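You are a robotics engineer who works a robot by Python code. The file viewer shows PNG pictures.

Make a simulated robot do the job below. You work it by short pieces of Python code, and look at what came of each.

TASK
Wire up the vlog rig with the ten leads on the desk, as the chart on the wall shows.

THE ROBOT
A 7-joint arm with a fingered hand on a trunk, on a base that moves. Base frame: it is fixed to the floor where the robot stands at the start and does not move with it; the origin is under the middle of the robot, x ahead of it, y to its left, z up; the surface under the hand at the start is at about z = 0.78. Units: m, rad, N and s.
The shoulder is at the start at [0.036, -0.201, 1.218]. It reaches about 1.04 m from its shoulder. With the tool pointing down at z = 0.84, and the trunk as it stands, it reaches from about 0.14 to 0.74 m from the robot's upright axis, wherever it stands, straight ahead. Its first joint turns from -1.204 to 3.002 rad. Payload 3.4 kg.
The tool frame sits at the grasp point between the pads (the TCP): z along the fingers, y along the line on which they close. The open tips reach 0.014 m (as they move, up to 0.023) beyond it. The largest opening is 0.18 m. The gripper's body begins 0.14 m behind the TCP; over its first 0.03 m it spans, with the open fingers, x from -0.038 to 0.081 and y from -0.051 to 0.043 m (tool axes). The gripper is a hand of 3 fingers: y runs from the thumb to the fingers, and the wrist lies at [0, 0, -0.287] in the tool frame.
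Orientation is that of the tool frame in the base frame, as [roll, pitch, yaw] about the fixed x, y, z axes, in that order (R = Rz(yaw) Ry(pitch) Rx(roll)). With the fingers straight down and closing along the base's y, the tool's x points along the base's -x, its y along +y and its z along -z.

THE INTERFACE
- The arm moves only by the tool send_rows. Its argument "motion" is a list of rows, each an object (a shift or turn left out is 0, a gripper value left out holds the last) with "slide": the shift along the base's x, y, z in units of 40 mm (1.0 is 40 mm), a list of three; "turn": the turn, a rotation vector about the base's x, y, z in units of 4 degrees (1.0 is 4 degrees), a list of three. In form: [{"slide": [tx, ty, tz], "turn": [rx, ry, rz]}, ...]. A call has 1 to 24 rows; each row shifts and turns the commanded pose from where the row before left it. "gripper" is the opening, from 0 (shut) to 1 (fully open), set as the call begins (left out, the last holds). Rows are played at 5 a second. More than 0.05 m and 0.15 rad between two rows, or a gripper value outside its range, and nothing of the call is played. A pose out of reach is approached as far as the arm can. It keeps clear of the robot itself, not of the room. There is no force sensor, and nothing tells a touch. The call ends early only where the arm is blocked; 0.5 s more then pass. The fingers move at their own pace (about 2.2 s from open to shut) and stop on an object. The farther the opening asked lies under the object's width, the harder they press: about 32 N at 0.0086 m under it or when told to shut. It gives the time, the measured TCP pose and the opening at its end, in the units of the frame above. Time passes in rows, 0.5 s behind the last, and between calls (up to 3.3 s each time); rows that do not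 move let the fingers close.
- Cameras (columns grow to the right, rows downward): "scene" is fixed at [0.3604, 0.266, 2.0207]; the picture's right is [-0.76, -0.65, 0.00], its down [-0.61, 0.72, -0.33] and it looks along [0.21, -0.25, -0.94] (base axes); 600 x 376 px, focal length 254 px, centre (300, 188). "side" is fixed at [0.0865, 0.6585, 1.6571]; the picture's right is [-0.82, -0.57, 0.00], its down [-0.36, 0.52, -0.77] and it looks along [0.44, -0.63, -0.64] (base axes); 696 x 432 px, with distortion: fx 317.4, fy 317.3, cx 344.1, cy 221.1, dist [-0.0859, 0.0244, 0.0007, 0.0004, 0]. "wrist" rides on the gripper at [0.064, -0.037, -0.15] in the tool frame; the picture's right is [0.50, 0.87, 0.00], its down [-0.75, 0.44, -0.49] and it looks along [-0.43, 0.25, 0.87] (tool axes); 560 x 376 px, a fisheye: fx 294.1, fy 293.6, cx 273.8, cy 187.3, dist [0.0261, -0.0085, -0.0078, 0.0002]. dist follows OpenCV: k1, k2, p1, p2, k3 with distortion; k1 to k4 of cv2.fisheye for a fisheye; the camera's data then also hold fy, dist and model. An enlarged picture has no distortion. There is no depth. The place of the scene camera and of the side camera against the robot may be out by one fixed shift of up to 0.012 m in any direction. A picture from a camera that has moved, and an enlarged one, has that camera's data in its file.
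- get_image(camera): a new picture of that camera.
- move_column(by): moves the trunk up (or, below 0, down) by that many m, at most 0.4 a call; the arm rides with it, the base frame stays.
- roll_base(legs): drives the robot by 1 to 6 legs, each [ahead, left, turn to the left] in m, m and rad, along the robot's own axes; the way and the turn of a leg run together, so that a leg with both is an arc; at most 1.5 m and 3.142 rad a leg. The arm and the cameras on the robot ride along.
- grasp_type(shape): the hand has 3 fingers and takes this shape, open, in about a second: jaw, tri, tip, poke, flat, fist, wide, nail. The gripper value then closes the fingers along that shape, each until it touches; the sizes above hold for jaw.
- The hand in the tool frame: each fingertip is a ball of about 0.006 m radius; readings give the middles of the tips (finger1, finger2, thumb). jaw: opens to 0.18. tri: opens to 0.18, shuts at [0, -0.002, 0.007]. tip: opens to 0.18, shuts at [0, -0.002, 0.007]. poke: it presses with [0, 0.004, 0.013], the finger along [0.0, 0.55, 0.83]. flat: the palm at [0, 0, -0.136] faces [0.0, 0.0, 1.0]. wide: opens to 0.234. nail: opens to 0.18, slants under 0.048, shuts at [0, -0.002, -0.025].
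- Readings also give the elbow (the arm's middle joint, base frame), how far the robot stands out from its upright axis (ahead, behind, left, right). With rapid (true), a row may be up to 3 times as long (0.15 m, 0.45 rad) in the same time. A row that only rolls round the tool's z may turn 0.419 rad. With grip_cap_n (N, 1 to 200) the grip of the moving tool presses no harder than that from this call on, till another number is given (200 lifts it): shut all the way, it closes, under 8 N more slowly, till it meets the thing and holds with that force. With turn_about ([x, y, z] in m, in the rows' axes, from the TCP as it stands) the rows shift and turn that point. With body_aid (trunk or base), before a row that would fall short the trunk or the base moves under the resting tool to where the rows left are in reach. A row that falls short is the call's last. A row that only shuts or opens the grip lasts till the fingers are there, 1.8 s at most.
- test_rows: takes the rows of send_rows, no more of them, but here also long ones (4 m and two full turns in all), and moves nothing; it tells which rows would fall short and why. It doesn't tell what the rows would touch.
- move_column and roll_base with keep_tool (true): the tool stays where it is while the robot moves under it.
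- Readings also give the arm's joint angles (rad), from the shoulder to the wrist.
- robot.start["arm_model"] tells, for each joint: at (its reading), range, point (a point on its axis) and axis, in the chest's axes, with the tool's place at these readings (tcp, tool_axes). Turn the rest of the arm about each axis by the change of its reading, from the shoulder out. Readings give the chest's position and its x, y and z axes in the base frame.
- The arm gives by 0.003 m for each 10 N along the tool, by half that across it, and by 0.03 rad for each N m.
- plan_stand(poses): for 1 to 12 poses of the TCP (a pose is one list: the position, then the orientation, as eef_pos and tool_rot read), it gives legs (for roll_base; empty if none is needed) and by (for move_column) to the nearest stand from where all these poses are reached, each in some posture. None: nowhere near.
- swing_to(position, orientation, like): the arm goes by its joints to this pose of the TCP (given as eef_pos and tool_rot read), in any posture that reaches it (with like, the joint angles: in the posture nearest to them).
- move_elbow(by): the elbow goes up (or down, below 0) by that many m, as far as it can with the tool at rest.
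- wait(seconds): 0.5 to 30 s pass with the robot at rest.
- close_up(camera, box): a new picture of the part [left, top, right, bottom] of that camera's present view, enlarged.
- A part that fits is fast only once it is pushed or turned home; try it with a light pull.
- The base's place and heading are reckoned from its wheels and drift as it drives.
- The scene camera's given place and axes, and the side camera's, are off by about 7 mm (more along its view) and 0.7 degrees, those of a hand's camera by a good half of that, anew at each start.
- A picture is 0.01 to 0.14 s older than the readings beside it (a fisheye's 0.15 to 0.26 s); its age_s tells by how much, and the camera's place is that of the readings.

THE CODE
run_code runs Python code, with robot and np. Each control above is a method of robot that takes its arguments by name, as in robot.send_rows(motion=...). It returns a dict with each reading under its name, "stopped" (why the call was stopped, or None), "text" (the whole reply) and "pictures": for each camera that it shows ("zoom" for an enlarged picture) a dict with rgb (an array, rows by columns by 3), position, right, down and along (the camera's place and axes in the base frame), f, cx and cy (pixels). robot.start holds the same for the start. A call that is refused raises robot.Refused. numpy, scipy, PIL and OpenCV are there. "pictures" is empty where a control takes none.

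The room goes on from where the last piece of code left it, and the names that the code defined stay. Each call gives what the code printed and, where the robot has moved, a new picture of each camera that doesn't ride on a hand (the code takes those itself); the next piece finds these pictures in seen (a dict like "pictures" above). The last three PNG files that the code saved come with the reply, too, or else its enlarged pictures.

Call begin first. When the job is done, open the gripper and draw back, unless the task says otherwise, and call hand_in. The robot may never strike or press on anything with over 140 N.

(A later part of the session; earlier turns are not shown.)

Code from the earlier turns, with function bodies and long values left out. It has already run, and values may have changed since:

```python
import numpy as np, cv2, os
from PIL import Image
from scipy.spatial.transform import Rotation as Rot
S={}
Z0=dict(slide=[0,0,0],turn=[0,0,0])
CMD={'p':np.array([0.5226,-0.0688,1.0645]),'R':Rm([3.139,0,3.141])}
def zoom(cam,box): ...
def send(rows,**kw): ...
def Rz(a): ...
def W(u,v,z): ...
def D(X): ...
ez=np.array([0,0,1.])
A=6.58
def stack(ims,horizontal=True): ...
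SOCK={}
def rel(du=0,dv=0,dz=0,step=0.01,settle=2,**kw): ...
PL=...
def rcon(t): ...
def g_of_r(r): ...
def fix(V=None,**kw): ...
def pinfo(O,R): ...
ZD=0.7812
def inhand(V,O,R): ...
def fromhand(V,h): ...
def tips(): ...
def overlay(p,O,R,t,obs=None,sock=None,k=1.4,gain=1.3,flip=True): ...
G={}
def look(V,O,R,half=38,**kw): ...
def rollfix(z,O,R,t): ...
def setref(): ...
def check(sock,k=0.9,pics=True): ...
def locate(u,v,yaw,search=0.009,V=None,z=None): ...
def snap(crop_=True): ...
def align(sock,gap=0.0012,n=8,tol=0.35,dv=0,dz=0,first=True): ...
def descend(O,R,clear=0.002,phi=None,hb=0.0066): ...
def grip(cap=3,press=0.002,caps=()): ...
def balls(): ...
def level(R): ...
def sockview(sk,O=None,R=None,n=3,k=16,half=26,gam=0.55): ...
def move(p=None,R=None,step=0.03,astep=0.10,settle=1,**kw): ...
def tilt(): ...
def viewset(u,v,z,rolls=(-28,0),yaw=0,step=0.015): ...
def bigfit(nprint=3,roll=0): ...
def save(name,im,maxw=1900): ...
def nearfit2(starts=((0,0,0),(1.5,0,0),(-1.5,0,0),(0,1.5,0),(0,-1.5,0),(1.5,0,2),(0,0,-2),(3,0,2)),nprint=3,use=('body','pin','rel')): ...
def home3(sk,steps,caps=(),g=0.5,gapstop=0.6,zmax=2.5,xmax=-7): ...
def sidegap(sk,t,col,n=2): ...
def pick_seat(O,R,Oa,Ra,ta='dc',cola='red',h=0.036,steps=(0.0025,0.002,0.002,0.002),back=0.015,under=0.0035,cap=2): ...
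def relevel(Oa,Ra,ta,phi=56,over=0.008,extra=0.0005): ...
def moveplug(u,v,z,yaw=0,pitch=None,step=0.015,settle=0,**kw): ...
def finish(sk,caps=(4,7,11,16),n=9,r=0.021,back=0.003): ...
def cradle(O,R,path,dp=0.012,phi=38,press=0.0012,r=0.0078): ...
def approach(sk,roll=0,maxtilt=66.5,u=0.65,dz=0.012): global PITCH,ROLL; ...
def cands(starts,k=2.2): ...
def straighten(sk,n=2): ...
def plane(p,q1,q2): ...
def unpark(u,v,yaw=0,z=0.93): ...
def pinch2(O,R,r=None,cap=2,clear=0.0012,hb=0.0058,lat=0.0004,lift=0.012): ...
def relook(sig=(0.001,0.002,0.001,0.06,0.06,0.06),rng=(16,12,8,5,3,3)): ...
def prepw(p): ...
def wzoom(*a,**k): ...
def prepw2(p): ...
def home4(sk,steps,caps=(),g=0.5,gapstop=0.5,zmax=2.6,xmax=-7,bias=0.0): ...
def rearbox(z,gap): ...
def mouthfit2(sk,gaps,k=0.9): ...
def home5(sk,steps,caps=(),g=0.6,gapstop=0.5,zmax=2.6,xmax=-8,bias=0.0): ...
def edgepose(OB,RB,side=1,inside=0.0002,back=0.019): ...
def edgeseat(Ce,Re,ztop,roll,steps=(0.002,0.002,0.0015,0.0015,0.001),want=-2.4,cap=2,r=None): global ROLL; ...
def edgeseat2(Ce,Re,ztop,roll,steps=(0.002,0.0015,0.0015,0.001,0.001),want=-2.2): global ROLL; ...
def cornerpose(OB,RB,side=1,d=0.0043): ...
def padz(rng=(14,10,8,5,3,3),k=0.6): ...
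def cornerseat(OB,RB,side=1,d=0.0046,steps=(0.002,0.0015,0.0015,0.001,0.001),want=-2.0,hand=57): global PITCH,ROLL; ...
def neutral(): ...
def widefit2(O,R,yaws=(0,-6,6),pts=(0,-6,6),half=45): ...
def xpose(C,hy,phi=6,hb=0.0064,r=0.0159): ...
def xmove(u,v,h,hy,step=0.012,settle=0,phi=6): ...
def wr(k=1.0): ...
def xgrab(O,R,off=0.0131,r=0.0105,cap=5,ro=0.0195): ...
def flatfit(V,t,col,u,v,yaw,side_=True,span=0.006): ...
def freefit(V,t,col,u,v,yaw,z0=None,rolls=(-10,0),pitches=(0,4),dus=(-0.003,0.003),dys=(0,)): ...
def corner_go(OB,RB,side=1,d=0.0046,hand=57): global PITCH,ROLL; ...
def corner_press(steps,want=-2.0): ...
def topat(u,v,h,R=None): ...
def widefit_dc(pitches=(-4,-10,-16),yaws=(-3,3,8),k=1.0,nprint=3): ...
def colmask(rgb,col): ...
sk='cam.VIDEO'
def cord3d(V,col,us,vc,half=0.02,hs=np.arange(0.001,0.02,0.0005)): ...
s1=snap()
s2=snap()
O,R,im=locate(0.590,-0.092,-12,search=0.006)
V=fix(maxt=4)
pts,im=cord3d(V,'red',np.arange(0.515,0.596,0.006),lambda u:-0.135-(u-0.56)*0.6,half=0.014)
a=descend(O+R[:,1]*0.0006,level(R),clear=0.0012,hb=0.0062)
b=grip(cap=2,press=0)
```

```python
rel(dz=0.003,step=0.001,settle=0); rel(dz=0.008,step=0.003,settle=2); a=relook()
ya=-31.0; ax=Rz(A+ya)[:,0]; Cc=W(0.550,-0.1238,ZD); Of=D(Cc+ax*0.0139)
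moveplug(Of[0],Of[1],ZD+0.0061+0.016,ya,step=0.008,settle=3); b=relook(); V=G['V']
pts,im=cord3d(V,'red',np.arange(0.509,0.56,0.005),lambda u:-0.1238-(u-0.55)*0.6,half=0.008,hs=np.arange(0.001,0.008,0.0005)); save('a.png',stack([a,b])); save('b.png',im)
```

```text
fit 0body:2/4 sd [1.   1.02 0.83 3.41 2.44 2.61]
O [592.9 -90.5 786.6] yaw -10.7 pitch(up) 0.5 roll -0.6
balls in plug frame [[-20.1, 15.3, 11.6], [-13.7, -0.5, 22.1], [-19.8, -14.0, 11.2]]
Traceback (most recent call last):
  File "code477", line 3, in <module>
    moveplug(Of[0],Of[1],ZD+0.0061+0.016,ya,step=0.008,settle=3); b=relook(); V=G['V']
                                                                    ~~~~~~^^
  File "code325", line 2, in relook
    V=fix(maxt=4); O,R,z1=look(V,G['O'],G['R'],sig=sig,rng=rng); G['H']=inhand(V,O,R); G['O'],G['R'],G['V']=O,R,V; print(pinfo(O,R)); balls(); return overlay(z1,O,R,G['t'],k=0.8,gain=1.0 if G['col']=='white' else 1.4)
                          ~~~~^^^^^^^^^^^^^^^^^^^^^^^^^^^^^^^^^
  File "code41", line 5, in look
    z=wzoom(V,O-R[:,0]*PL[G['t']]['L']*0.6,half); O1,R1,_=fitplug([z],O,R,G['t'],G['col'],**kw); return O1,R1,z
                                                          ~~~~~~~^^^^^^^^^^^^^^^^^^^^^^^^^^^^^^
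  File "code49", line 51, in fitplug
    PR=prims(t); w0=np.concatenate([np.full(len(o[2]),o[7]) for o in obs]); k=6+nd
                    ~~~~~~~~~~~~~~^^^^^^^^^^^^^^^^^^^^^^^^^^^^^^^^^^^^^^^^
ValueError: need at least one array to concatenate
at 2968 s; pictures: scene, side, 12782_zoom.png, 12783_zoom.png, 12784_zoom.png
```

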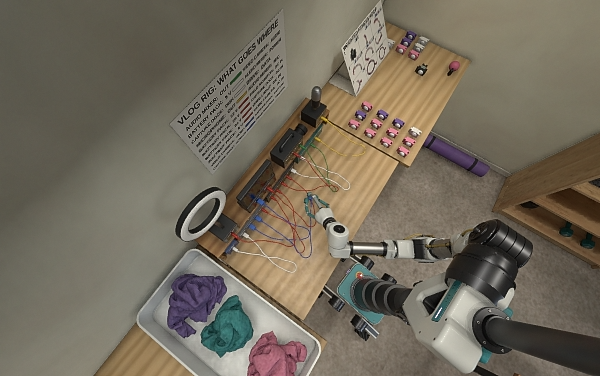

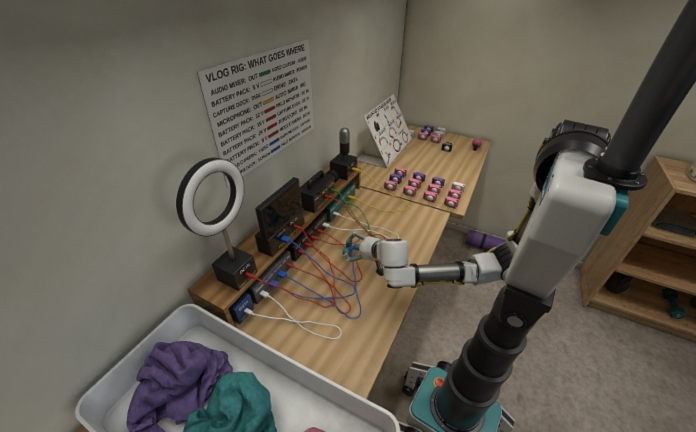

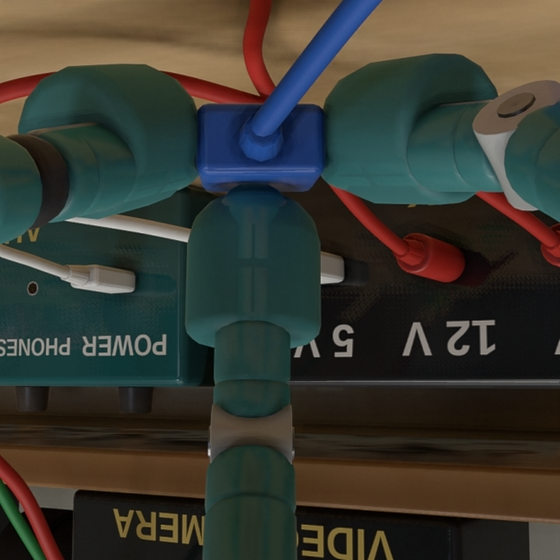

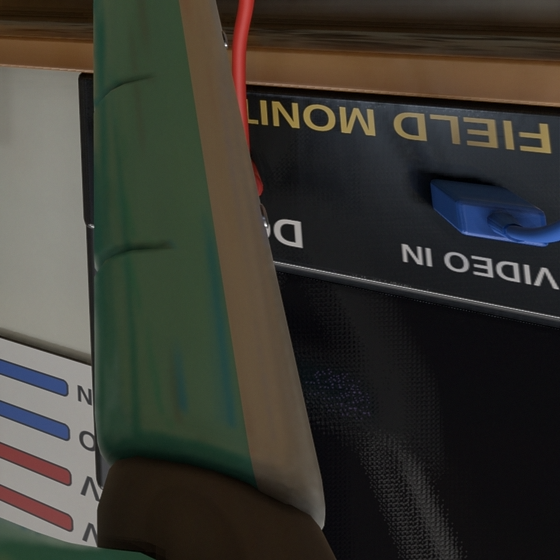

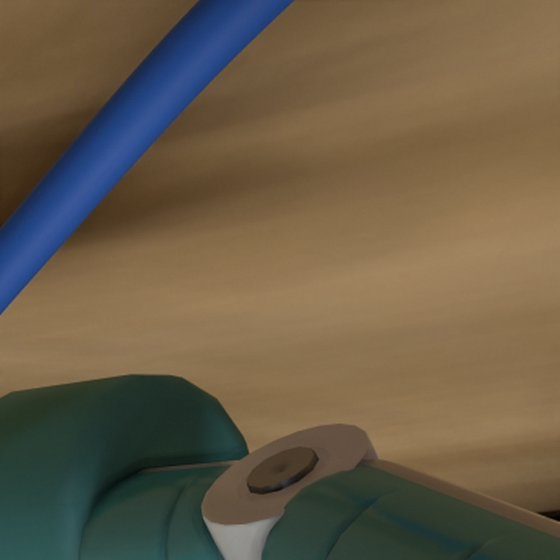

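```python
def relookh(sig=(0.001,0.002,0.001,0.06,0.06,0.06),rng=(16,12,8,5,3,3),k=0.8):
    V=fix(maxt=4); O,R=fromhand(V,G['H']); O,R,z1=look(V,O,R,sig=sig,rng=rng); G['H']=inhand(V,O,R); G['O'],G['R'],G['V']=O,R,V; print(pinfo(O,R)); balls(); return overlay(z1,O,R,G['t'],k=k,gain=1.4)
V=fix(maxt=4); O,R=fromhand(V,G['H']); G['H']=inhand(V,O+R[:,2]*0.0098,R)
b=relookh(); V=G['V']
pts,im=cord3d(V,'red',np.arange(0.519,0.575,0.005),lambda u:-0.1238-(u-0.55)*0.6,half=0.008,hs=np.arange(0.001,0.008,0.0005)); save('a.png',stack([b,wr(1.5)])); save('b.png',im)
```

```text
fit 0body:76/77 0rel:40/46 sd [0.37 0.24 0.08 0.21 0.14 0.18]
O [ 560.3 -130.6  812.4] yaw -32.4 pitch(up) -5.1 roll -0.4
balls in plug frame [[-20.8, 15.0, 0.8], [-15.0, -0.7, 11.9], [-19.8, -14.3, 0.4]]
[[534.0, -114.2, 4.1], [539.0, -117.0, 3.8], [544.0, -119.9, 3.5], [549.0, -123.0, 3.4], [574.0, -139.5, 6.9]]
at 2968 s; pictures: a.png, b.png
```

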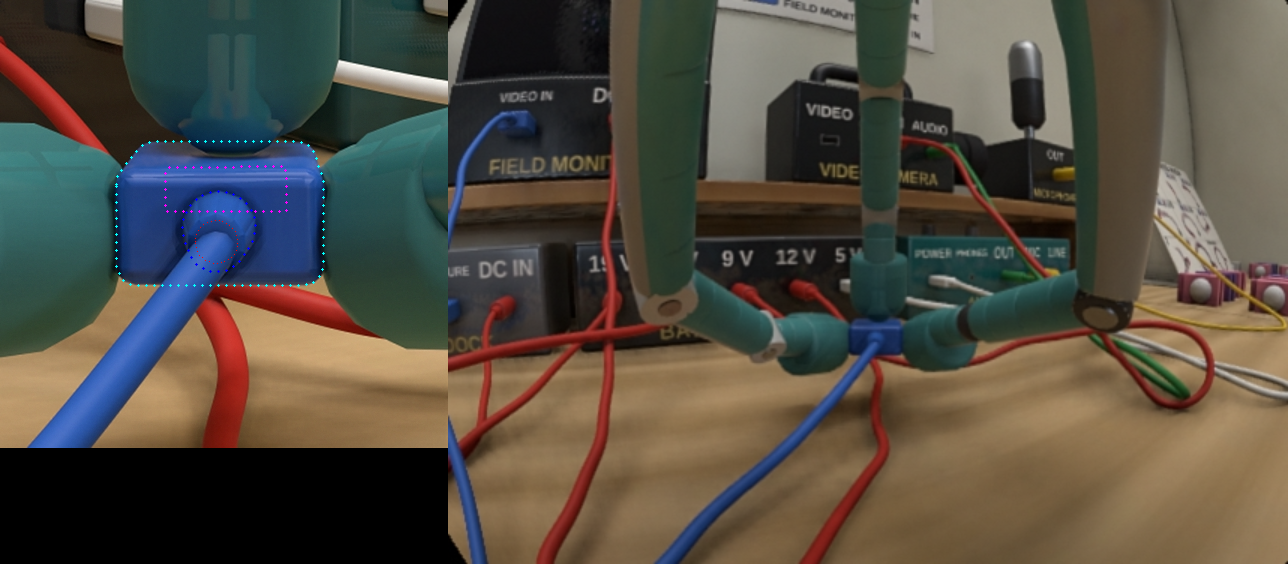

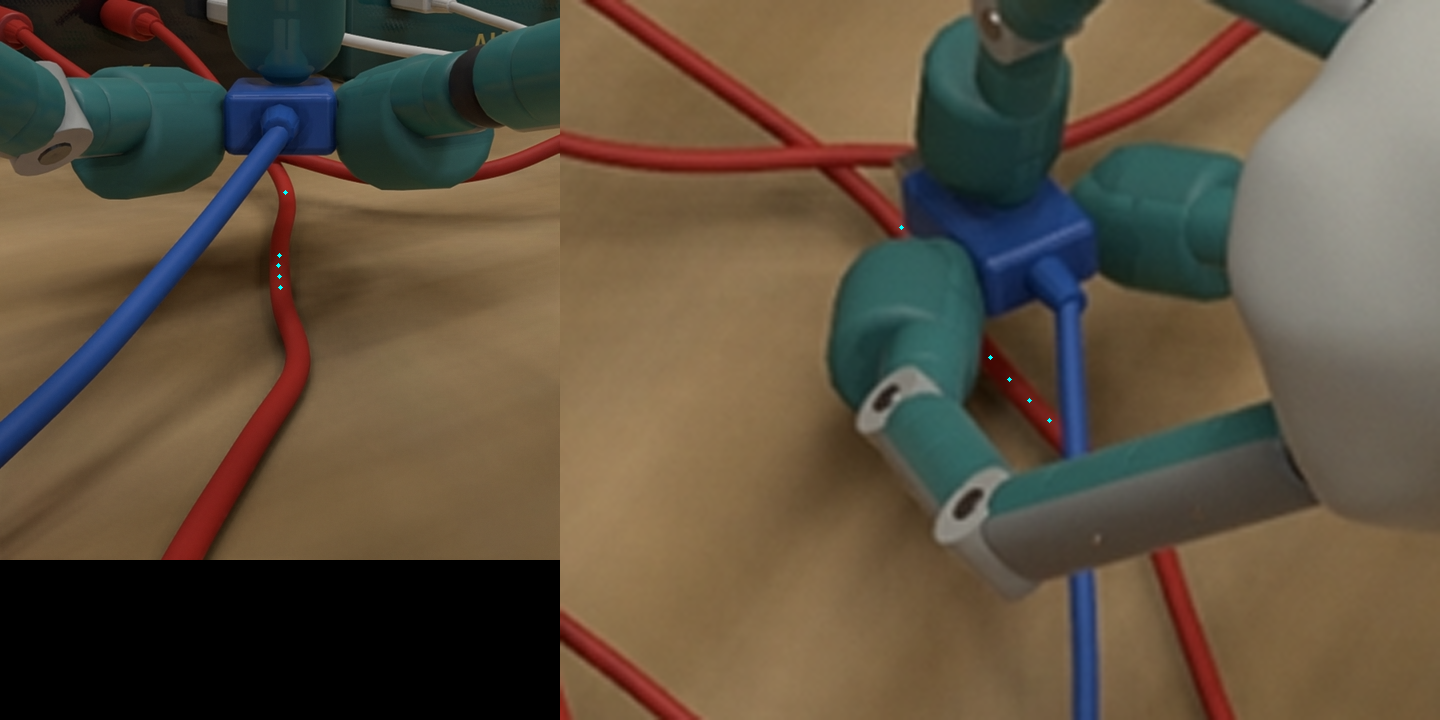

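```python
PITCH=-5; Cc=W(0.549,-0.1230,ZD); Of=D(Cc+ax*0.0139)
moveplug(Of[0],Of[1],ZD+0.0104+0.005,ya,step=0.005,settle=3); relookh()
moveplug(Of[0],Of[1],ZD+0.0104+0.001,ya,step=0.002,settle=3); a=relookh()
O,R=G['O'],G['R']; P_=O-R[:,0]*0.021; print('pinch h',(P_[2]-ZD)*1000,'lat',((P_-Cc)@Rz(A+ya)[:,1])*1000)
move(CMD['p']+ez*(ZD+0.0108-P_[2])-Rz(A+ya)[:,1]*((P_-Cc)@Rz(A+ya)[:,1]),CMD['R'],step=0.001,settle=2); b=relookh()
send([Z0]*2,gripper=g_of_r(rcon('hdmi')+0.0008)); send([Z0]*2); s=snap(); save('a.png',stack([a,b,s]))
```

```text
fit 0body:63/63 0rel:52/54 sd [0.39 0.25 0.09 0.27 0.15 0.19]
O [ 563.  -130.6  796.7] yaw -31.0 pitch(up) -5.3 roll 0.1
balls in plug frame [[-20.7, 15.0, 0.8], [-15.0, -0.7, 11.9], [-19.7, -14.3, 0.4]]
 fit 0body:63/67 0rel:45/50 sd [0.4  0.24 0.08 0.29 0.15 0.18]
O [ 560.9 -130.3  792.5] yaw -30.9 pitch(up) -5.1 roll 0.4
balls in plug frame [[-20.7, 15.0, 0.7], [-15.0, -0.7, 11.9], [-19.7, -14.3, 0.5]]
pinch h 13.149419390926953 lat -0.19522536226730458
 fit 0body:69/74 0rel:35/41 sd [0.39 0.23 0.08 0.29 0.16 0.16]
O [ 560.6 -129.8  790.6] yaw -30.9 pitch(up) -2.7 roll 0.4
balls in plug frame [[-20.5, 15.0, 0.7], [-14.4, -0.7, 11.6], [-19.6, -14.3, 0.3]]
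2974.1 sides [20.5 20.1] top 20.6 z [6.6 8.1 7.6] 0.028
at 2974 s; pictures: scene, side, a.png
```

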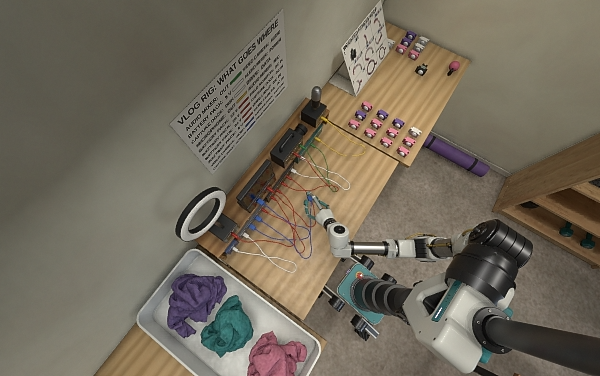

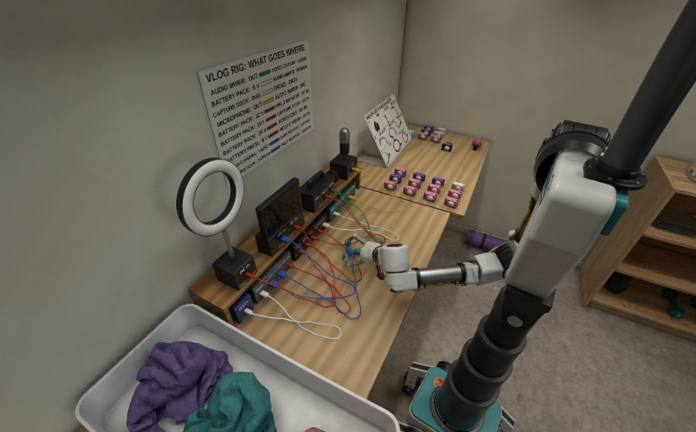

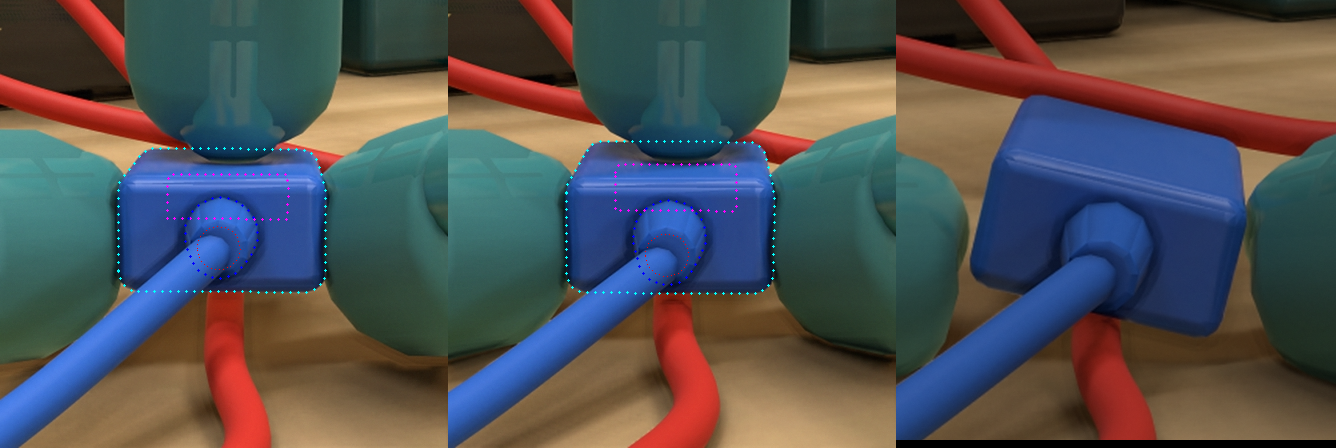

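```python
send([Z0],gripper=g_of_r(rcon('hdmi')-0.003),grip_cap_n=2); send([Z0]*4); s1=snap()
V=fix(maxt=4); O,R=fromhand(V,G['H']); G['H']=inhand(V,O+R[:,1]*-0.001,R@Rot.from_euler('x',13,degrees=True).as_matrix()); b=relookh(sig=(0.001,0.002,0.002,0.15,0.08,0.06))
save('a.png',stack([s1,b]))
```

```text
2976.1 sides [17.5 18.9] top 13.5 z [7.5 5.7 6.8] 0.0238
 fit 0body:131/131 0rel:29/40 sd [0.27 0.16 0.06 0.21 0.13 0.14]
O [ 559.9 -130.9  791.5] yaw -31.3 pitch(up) -0.7 roll 12.1
balls in plug frame [[-20.9, 15.3, -3.6], [-9.1, 4.5, 18.4], [-20.7, -15.5, 2.6]]
at 2976 s; pictures: scene, side, a.png
```

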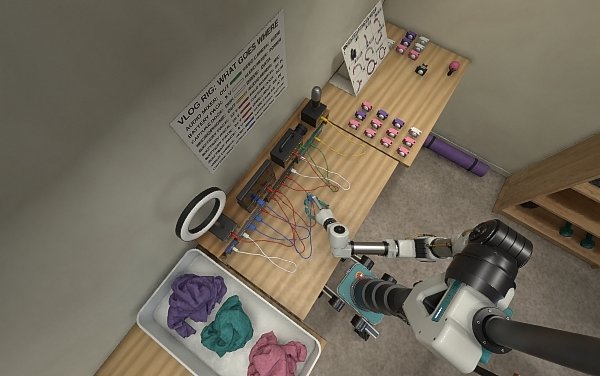

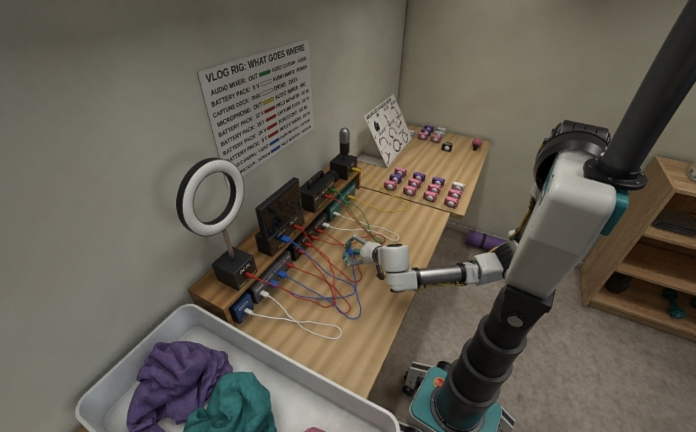

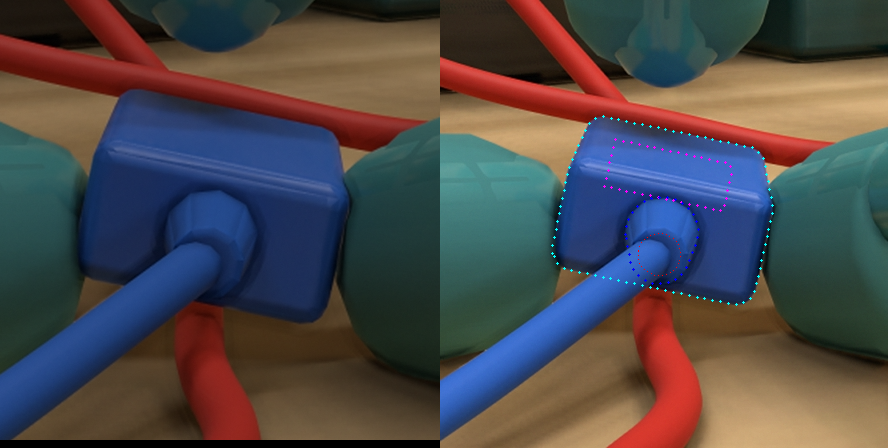

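```python
nrm=Rz(A+ya)[:,1]
rel(dz=0.004,step=0.002,settle=1); move(CMD['p']+nrm*0.0055,CMD['R'],step=0.003,settle=2); ims=[relookh(sig=(0.001,0.002,0.002,0.15,0.08,0.06))]
def lat_h():
    O,R=G['O'],G['R']; P_=O-R[:,0]*0.021; print('  pinch h %.2f lat from cord %.2f'%((P_[2]-ZD)*1000,((P_-Cc)@nrm)*1000)); return P_
lat_h()
for dz in (0.002,0.0015,0.0015):
    p0=CMD['p']-ez*dz; R0=CMD['R'].copy(); move(p0,R0,step=0.001,settle=2); ims.append(relookh(sig=(0.001,0.002,0.002,0.15,0.08,0.06))); lat_h(); CMD['p'],CMD['R']=p0,R0
save('a.png',stack(ims))
```

```text
fit 0body:96/96 0rel:36/44 sd [0.33 0.2  0.07 0.22 0.13 0.15]
O [ 561.4 -126.4  794.1] yaw -30.7 pitch(up) -4.0 roll 5.7
balls in plug frame [[-20.7, 15.7, -1.6], [-10.3, 2.5, 19.7], [-20.9, -15.6, 1.1]]
  pinch h 14.31 lat from cord 3.36
 fit 0body:114/114 0rel:38/49 sd [0.31 0.18 0.06 0.19 0.12 0.15]
O [ 562.3 -126.1  793.2] yaw -30.7 pitch(up) -3.1 roll 5.7
balls in plug frame [[-20.9, 15.7, -1.6], [-10.1, 2.5, 19.6], [-21.0, -15.7, 1.2]]
  pinch h 13.11 lat from cord 4.02
 fit 0body:119/121 0rel:38/47 sd [0.31 0.19 0.06 0.18 0.12 0.15]
O [ 562.4 -126.1  792.2] yaw -30.6 pitch(up) -2.0 roll 5.8
balls in plug frame [[-21.1, 15.7, -1.6], [-10.0, 2.5, 19.4], [-21.2, -15.7, 1.2]]
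  pinch h 11.76 lat from cord 4.07
 fit 0body:120/124 0rel:36/46 sd [0.3  0.18 0.06 0.2  0.12 0.14]
O [ 563.2 -125.8  791. ] yaw -30.7 pitch(up) -1.9 roll 5.7
balls in plug frame [[-21.1, 15.7, -1.6], [-9.9, 2.4, 19.3], [-21.2, -15.7, 1.2]]
  pinch h 10.47 lat from cord 4.80
at 2981 s; pictures: scene, side, a.png
```

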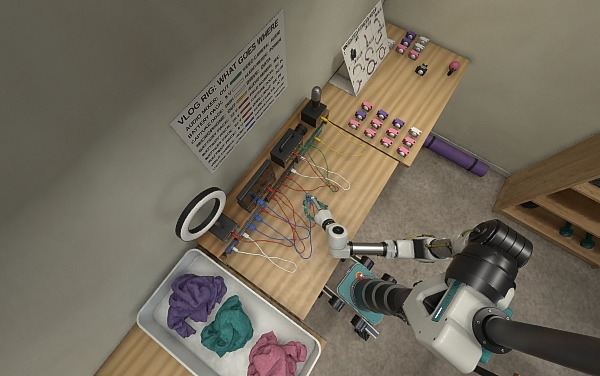

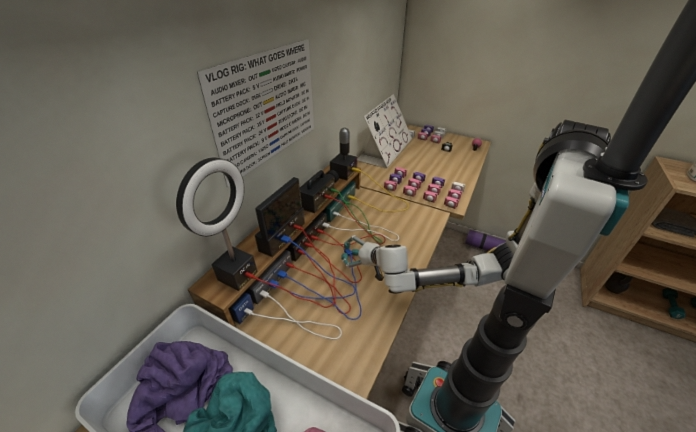

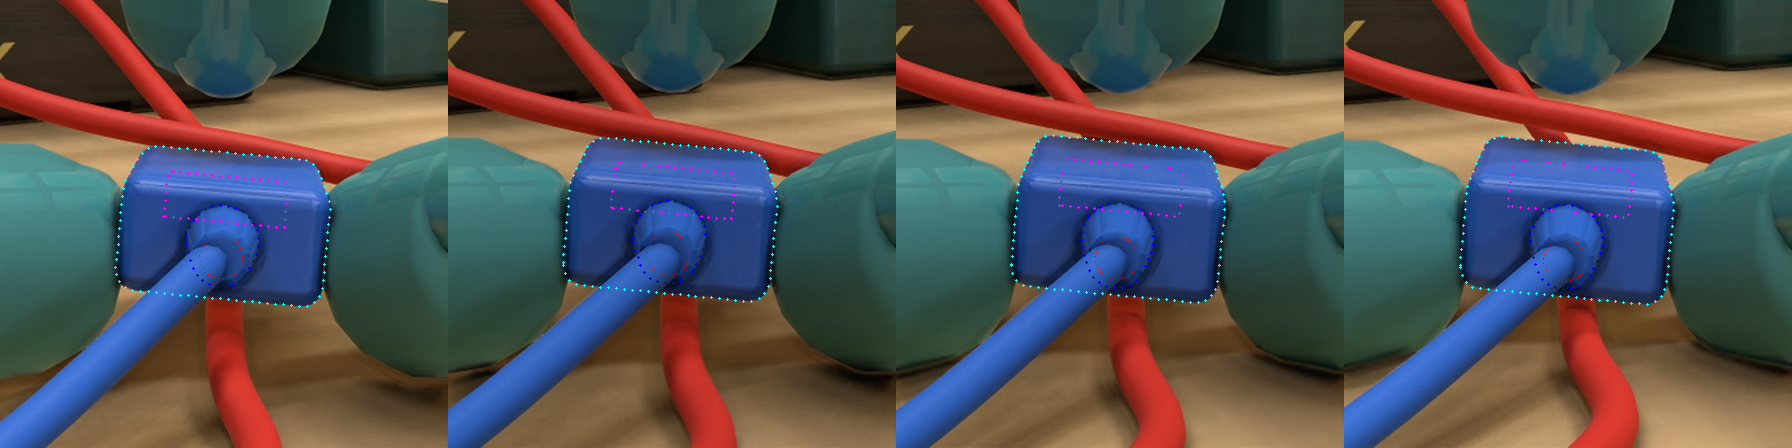

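```python
ims=[]
for dz in (0.0012,0.0012,0.0012,0.001):
    p0=CMD['p']-ez*dz; R0=CMD['R'].copy(); move(p0,R0,step=0.001,settle=2); ims.append(relookh(sig=(0.001,0.002,0.002,0.15,0.08,0.06))); lat_h(); CMD['p'],CMD['R']=p0,R0
    b=(np.array(S['fingertips'])-G['H'][0])@G['H'][1]*1000
    if b[[0,2],2].mean()<-2.4: break
save('a.png',stack(ims))
```

```text
fit 0body:121/123 0rel:39/47 sd [0.29 0.17 0.06 0.2  0.12 0.14]
O [ 563.5 -125.7  790.7] yaw -30.8 pitch(up) -0.4 roll 5.8
balls in plug frame [[-21.2, 15.7, -1.8], [-9.5, 2.5, 18.9], [-21.3, -15.6, 1.0]]
  pinch h 9.68 lat from cord 5.05
 fit 0body:111/118 0rel:40/49 sd [0.27 0.17 0.05 0.21 0.13 0.14]
O [ 563.6 -126.2  791.2] yaw -30.9 pitch(up) 2.3 roll 6.0
balls in plug frame [[-21.1, 16.5, -3.0], [-9.0, 2.1, 16.9], [-21.7, -16.0, -0.3]]
  pinch h 9.18 lat from cord 4.71
 fit 0body:112/120 0rel:37/46 sd [0.27 0.16 0.05 0.21 0.13 0.13]
O [ 563.6 -126.2  790.9] yaw -30.7 pitch(up) 2.4 roll 5.9
balls in plug frame [[-21.1, 16.5, -3.2], [-9.0, 1.9, 16.7], [-21.7, -16.1, -0.5]]
  pinch h 8.85 lat from cord 4.64
 fit 0body:121/125 0rel:38/44 sd [0.26 0.16 0.05 0.23 0.12 0.13]
O [ 563.8 -126.4  791.1] yaw -31.1 pitch(up) 2.8 roll 5.5
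balls in plug frame [[-21.3, 16.4, -3.4], [-9.0, 1.8, 16.4], [-19.9, -14.2, -0.3]]
  pinch h 8.89 lat from cord 4.75
at 2985 s; pictures: scene, side, a.png
```

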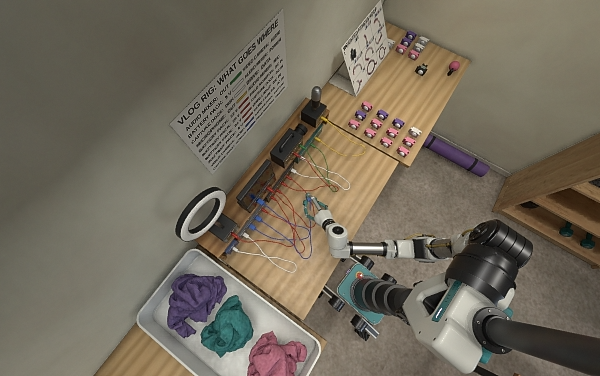

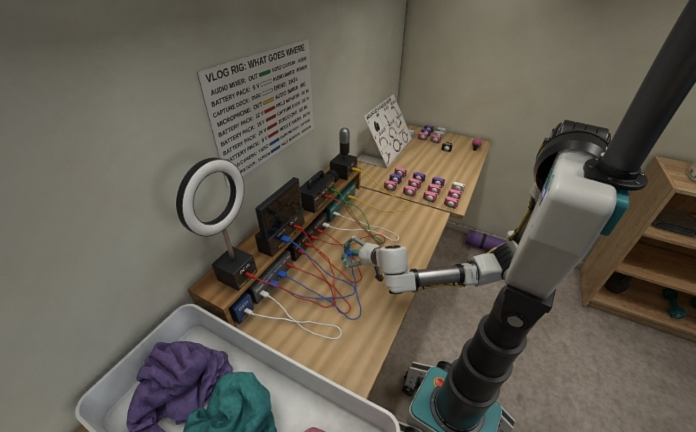

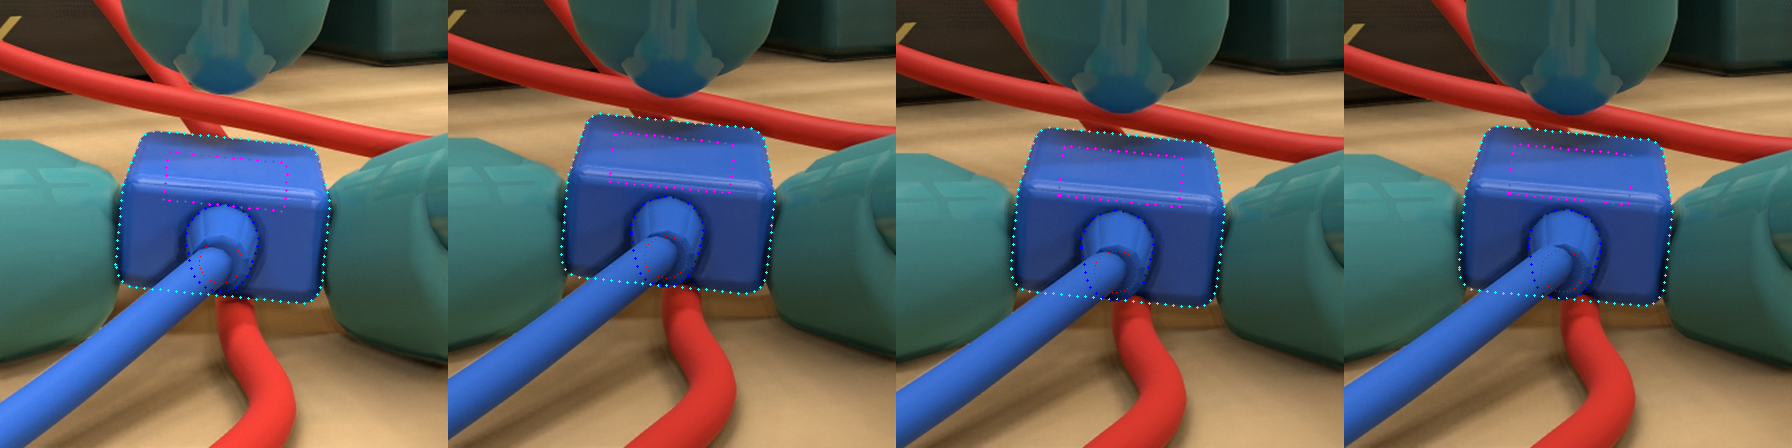

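```python
SG=(0.001,0.002,0.002,0.15,0.1,0.06)
send([Z0]*2,gripper=g_of_r(0.015),grip_cap_n=3); rel(dz=0.002,step=0.001,settle=1); send([Z0]*2,grip_cap_n=5); a=relookh(sig=SG)
send([Z0]*3,gripper=0.0,grip_cap_n=4); send([Z0]*3,grip_cap_n=5); b=relookh(sig=SG)
rel(dz=0.004,step=0.002,settle=0); rel(dz=0.012,step=0.004,settle=2); c=relookh(sig=SG); print(tips(),tilt())
save('a.png',stack([a,b,c]))
```

```text
fit 0body:92/92 0rel:27/39 sd [0.32 0.2  0.06 0.28 0.16 0.15]
O [ 563.8 -127.   791.8] yaw -31.9 pitch(up) 1.7 roll 3.9
balls in plug frame [[-21.5, 16.2, -1.5], [-14.4, 1.7, 12.3], [-21.5, -15.1, -0.6]]
 fit 0body:96/97 0rel:28/40 sd [0.32 0.2  0.06 0.22 0.16 0.14]
O [ 564.2 -126.5  792. ] yaw -31.8 pitch(up) 1.6 roll 2.8
balls in plug frame [[-21.4, 15.7, -1.2], [-14.8, 1.1, 12.9], [-21.9, -14.8, -0.2]]
 fit 0body:75/77 0rel:38/44 sd [0.35 0.22 0.07 0.24 0.16 0.15]
O [ 563.1 -126.9  807.2] yaw -32.1 pitch(up) 1.3 roll 3.0
balls in plug frame [[-21.5, 15.9, -1.3], [-14.8, 1.3, 12.9], [-21.8, -14.6, -0.2]]
[17.   7.3 17.2] 53.419073351652195
at 2991 s; pictures: scene, side, a.png
```

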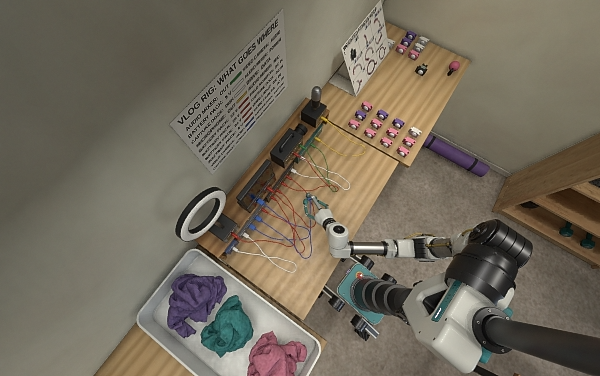

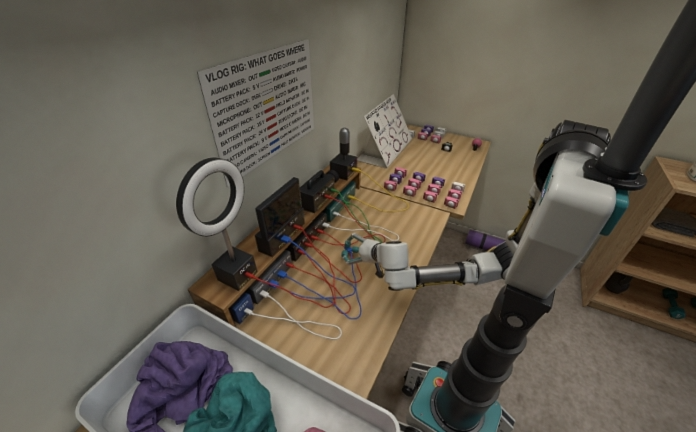

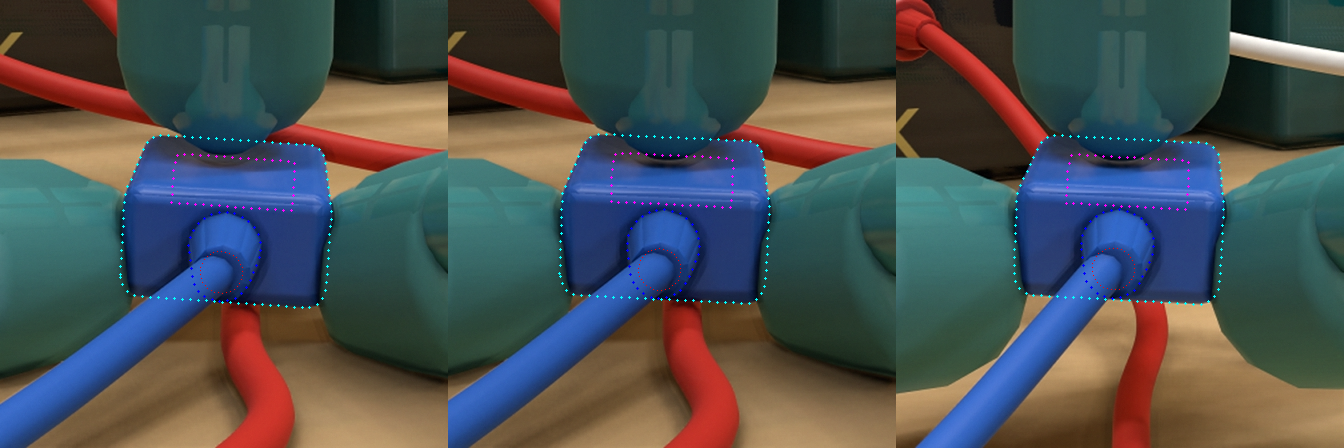

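```python
send([Z0]*4,grip_cap_n=7); a=relookh(sig=SG); print(tips())
send([Z0]*4,grip_cap_n=5); b=relookh(sig=SG); print(tips())
send([Z0]*10); c=relookh(sig=SG); print(tips(),tilt())
save('a.png',stack([a,b,c]))
```

```text
fit 0body:58/59 0rel:39/47 sd [0.36 0.23 0.08 0.3  0.19 0.17]
O [ 563.4 -127.3  806.5] yaw -31.6 pitch(up) 0.0 roll 4.9
balls in plug frame [[-21.6, 16.3, -1.8], [-16.4, 1.5, 10.8], [-21.0, -14.1, -0.3]]
[17.   4.9 17. ]
 fit 0body:73/73 0rel:42/45 sd [0.34 0.22 0.07 0.29 0.17 0.16]
O [ 563.2 -127.3  806.3] yaw -31.1 pitch(up) 0.6 roll 2.7
balls in plug frame [[-21.9, 15.7, -2.0], [-15.9, 1.6, 12.3], [-20.9, -13.9, -0.3]]
[17.   5.7 17. ]
 fit 0body:84/85 0rel:35/42 sd [0.34 0.22 0.07 0.23 0.14 0.17]
O [ 563.5 -127.   806.2] yaw -30.3 pitch(up) 0.8 roll 3.4
balls in plug frame [[-21.8, 15.7, -2.0], [-14.7, 1.6, 12.4], [-21.2, -13.8, 0.0]]
[17.   6.4 17. ] 53.972756675253535
at 2995 s; pictures: scene, side, a.png
```

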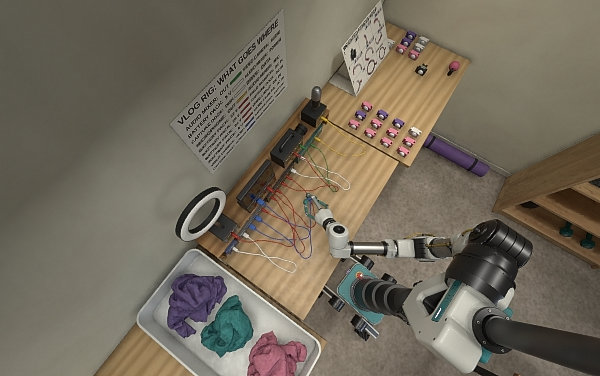

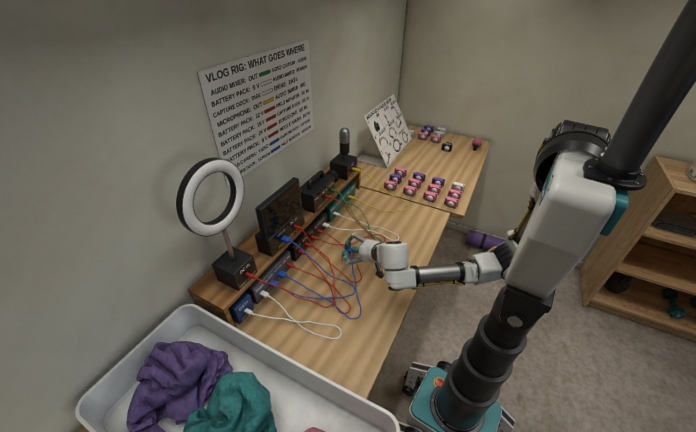

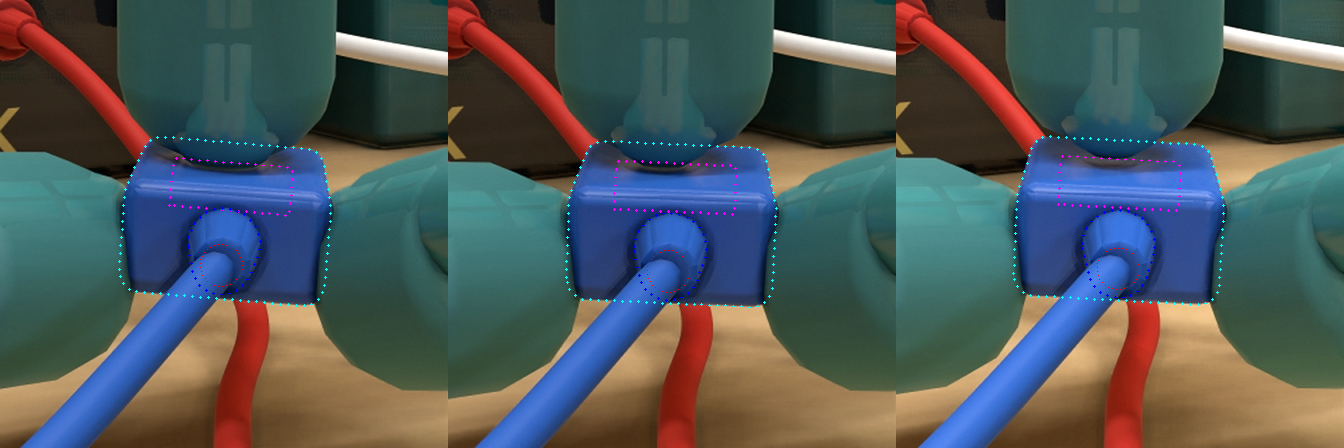

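```python
PITCH=0; ROLL=0
moveplug(0.575,-0.135,0.85,-15,step=0.012); moveplug(0.60,-0.15,0.90,0,step=0.012,settle=2); a=relookh(sig=SG)
moveplug(0.63,-0.16,0.935,8,step=0.012,settle=2); b=relookh(sig=SG); print(tips(),tilt(),S['elbow'])
save('a.png',stack([a,b,wr(1.2)])); z=zoom('side',[240,170,420,330]); Image.fromarray(z['rgb']).save('c.png')
```

```text
fit 0body:97/98 0rel:8/19 sd [0.4  0.06 0.07 0.19 0.16 0.18]
O [ 598.7 -149.2  898.3] yaw -0.5 pitch(up) -0.4 roll -1.2
balls in plug frame [[-20.9, 16.1, -2.4], [-14.9, 0.9, 12.2], [-21.3, -14.2, -0.6]]
 fit 0body:56/58 0rel:42/46 sd [0.5  0.13 0.13 0.27 0.23 0.2 ]
O [ 629.9 -160.2  936.3] yaw 7.5 pitch(up) 0.9 roll 1.5
balls in plug frame [[-21.7, 15.5, -1.5], [-15.0, 1.2, 12.0], [-21.4, -14.3, -0.3]]
[16.6  6.4 17. ] 53.48128867654483 [0.1006, -0.349, 1.0394]
at 3000 s; pictures: scene, side, a.png, c.png
```

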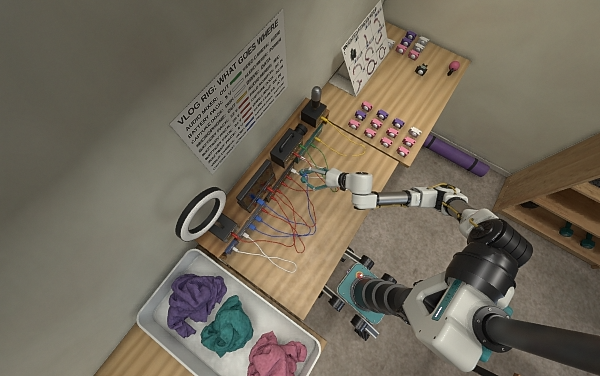

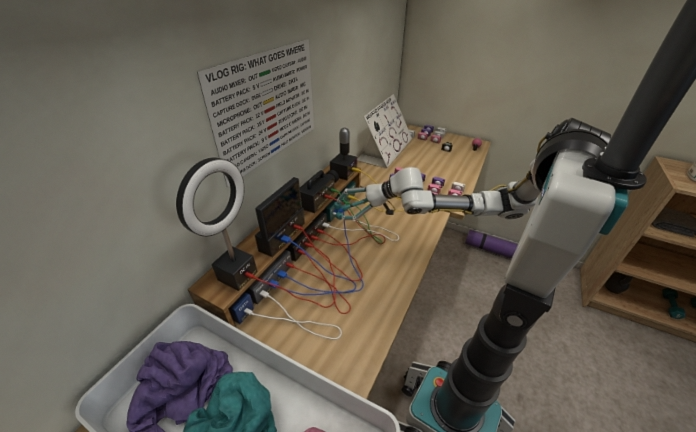

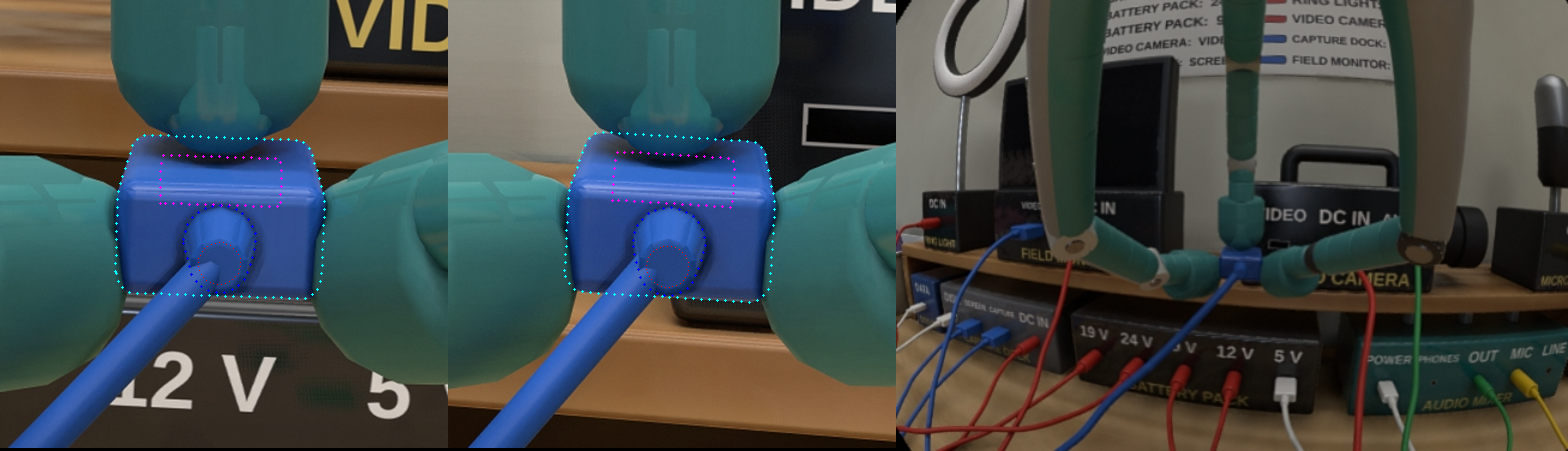

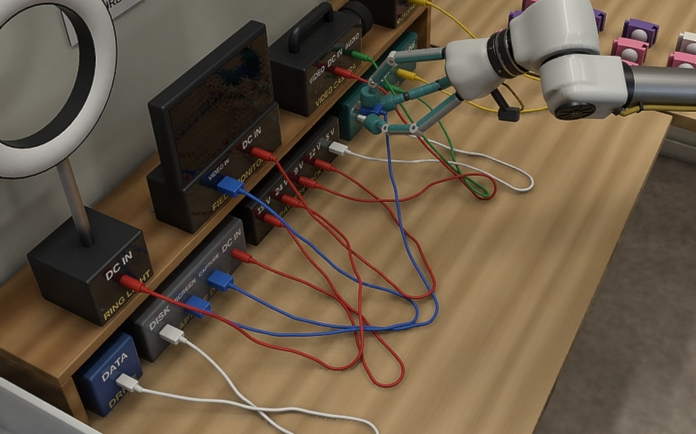

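```python
print(SOCK[sk])
viewset(0.63,-0.16,0.937,yaw=22,rolls=(-30,0)); im=bigfit(); save('a.png',im)
V=G['V']; O,R=G['O'],G['R']; R1=rollfix(G['mv'][0],O,R,'hdmi'); print('rollfix',pinfo(O,R1))
```

```text
[ 0.7121 -0.1781  0.9315]
n [81, 88]
 fit 0body:98/99 0rel:30/41 1body:16/19 1pin:13/14 2body:37/37 2pin:19/26 sd [0.09 0.06 0.04 0.19 0.11 0.15]
sc 386 O [ 629.4 -160.1  936.3] yaw 22.2 pitch(up) 0.1 roll -0.2
sc 374 O [ 629.4 -160.1  936.3] yaw 22.2 pitch(up) 0.1 roll -0.2
sc 372 O [ 629.5 -160.   936.6] yaw 22.3 pitch(up) 0.8 roll -0.2
balls in plug frame [[-21.3, 15.5, -1.4], [-14.6, 1.2, 12.0], [-21.0, -14.3, -0.3]]
tilt 53.5
rollfix O [ 629.4 -160.1  936.3] yaw 22.2 pitch(up) 0.1 roll -0.9
at 3006 s; pictures: scene, side, a.png
```

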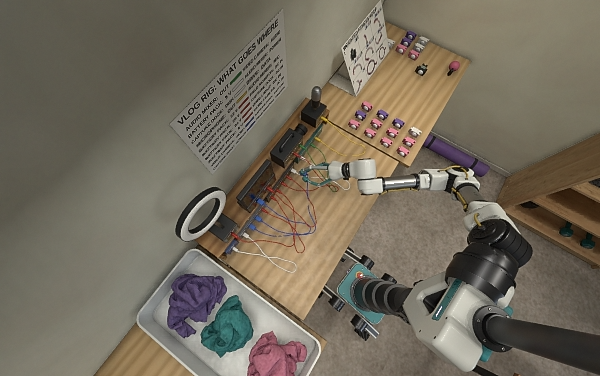

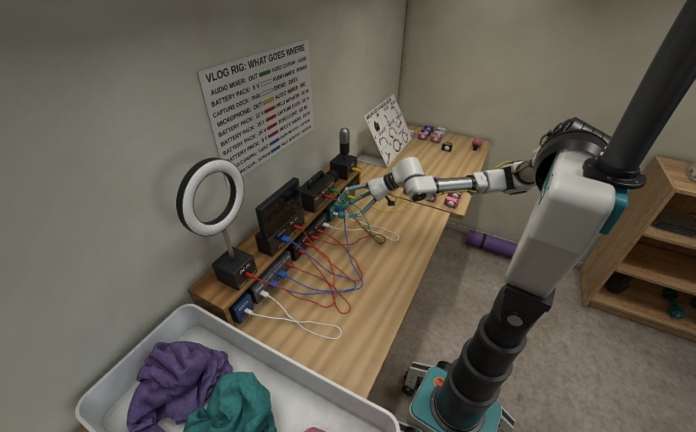

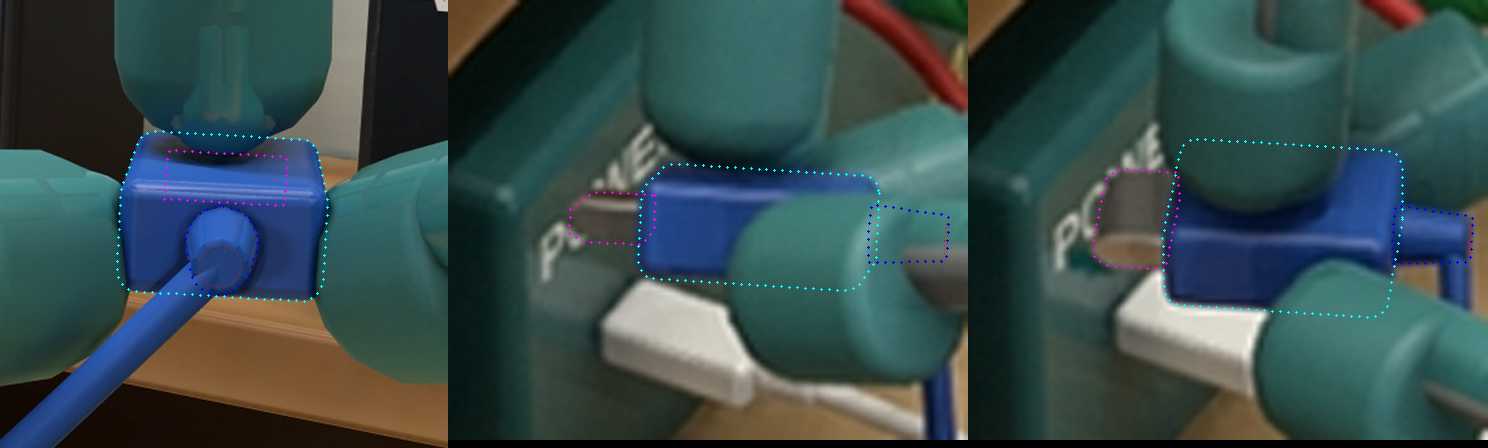

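```python
G['H']=inhand(V,O,O*0+R if False else R@Rot.from_euler('x',-0.4,degrees=True).as_matrix()); setref()
moveplug(0.655,SOCK[sk][1],SOCK[sk][2]+0.003,0,step=0.012,settle=3); check(sk)
O1,R1=nearfit2(starts=((0,0,0),(1,0,0),(2,0,0),(3,0,0),(-1,0,0))); R1=rollfix(G['z'],O1,R1,'hdmi'); print(pinfo(O1,R1)); G['H']=inhand(G['V'],O1,R1); G['O'],G['R']=O1,R1; setref()
align(sk,gap=0.003,n=3,tol=0.4); check(sk)
O1,R1=nearfit2(starts=((0,0,0),(1,0,0),(2,0,0),(-1,0,0),(0,1,0),(0,-1,0))); save('a.png',G['im']); print(pinfo(O1,rollfix(G['z'],O1,R1,'hdmi'))); save('b.png',sockview(sk,O1,R1,half=32,k=9))
```

```text
3007.6 tip [-48.89  -0.76   2.84] gap 57.8 ypr -0.1 -0.1 -0.0 rear shift left 0.11 up -0.58 (0.92) [17.8  6.4 17. ] n 93
sc 120 O [ 654.2 -178.5  933.9] yaw 0.4 pitch(up) -0.2 roll -1.9 tip [-49.09  -0.38   2.34]
sc 119 O [ 654.2 -178.6  934. ] yaw 0.3 pitch(up) 0.2 roll -2.0 tip [-49.    -0.46   2.58]
sc 118 O [ 654.2 -178.6  933.9] yaw 0.3 pitch(up) -0.2 roll -1.9 tip [-49.09  -0.42   2.34]
O [ 654.2 -178.5  933.9] yaw 0.4 pitch(up) -0.2 roll -2.5
3009.7 tip [-12.27   0.13   1.32] gap 21.2 ypr -0.2 0.2 -0.2 rear shift left -0.00 up 0.03 (0.99) [17.8  6.4 17. ] n 74
3011.2 tip [-4.33 -0.08 -0.41] gap 13.2 ypr 0.3 0.2 -0.1 rear shift left 0.02 up 0.04 (0.98) [17.4  6.4 17. ] n 72
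3011.9 tip [-3.23  0.11 -0.81] gap 12.1 ypr 0.2 0.2 -0.1 rear shift left 0.19 up 0.53 (0.97) [17.4  6.4 17. ] n 71
3012.6 tip [-2.32  0.32 -0.19] gap 11.2 ypr 0.2 0.2 -0.1 rear shift left 0.10 up 0.48 (0.97) [17.4  6.4 17. ] n 71
3012.6 tip [-2.32  0.32 -0.19] gap 11.2 ypr 0.2 0.2 -0.1 rear shift left 0.10 up 0.48 (0.98) [17.4  6.4 17. ] n 71
sc 173 O [ 702.7 -178.4  932. ] yaw -1.2 pitch(up) 1.8 roll 2.7 tip [-0.6  -0.47  0.83]
sc 173 O [ 703.  -178.6  931.7] yaw -1.6 pitch(up) 1.2 roll 2.6 tip [-0.27 -0.73  0.35]
sc 157 O [ 701.4 -178.5  931.9] yaw -1.3 pitch(up) 0.7 roll 2.6 tip [-1.84 -0.59  0.53]
O [ 702.7 -178.4  932. ] yaw -1.2 pitch(up) 1.8 roll 2.1
at 3013 s; pictures: scene, side, a.png, b.png
```

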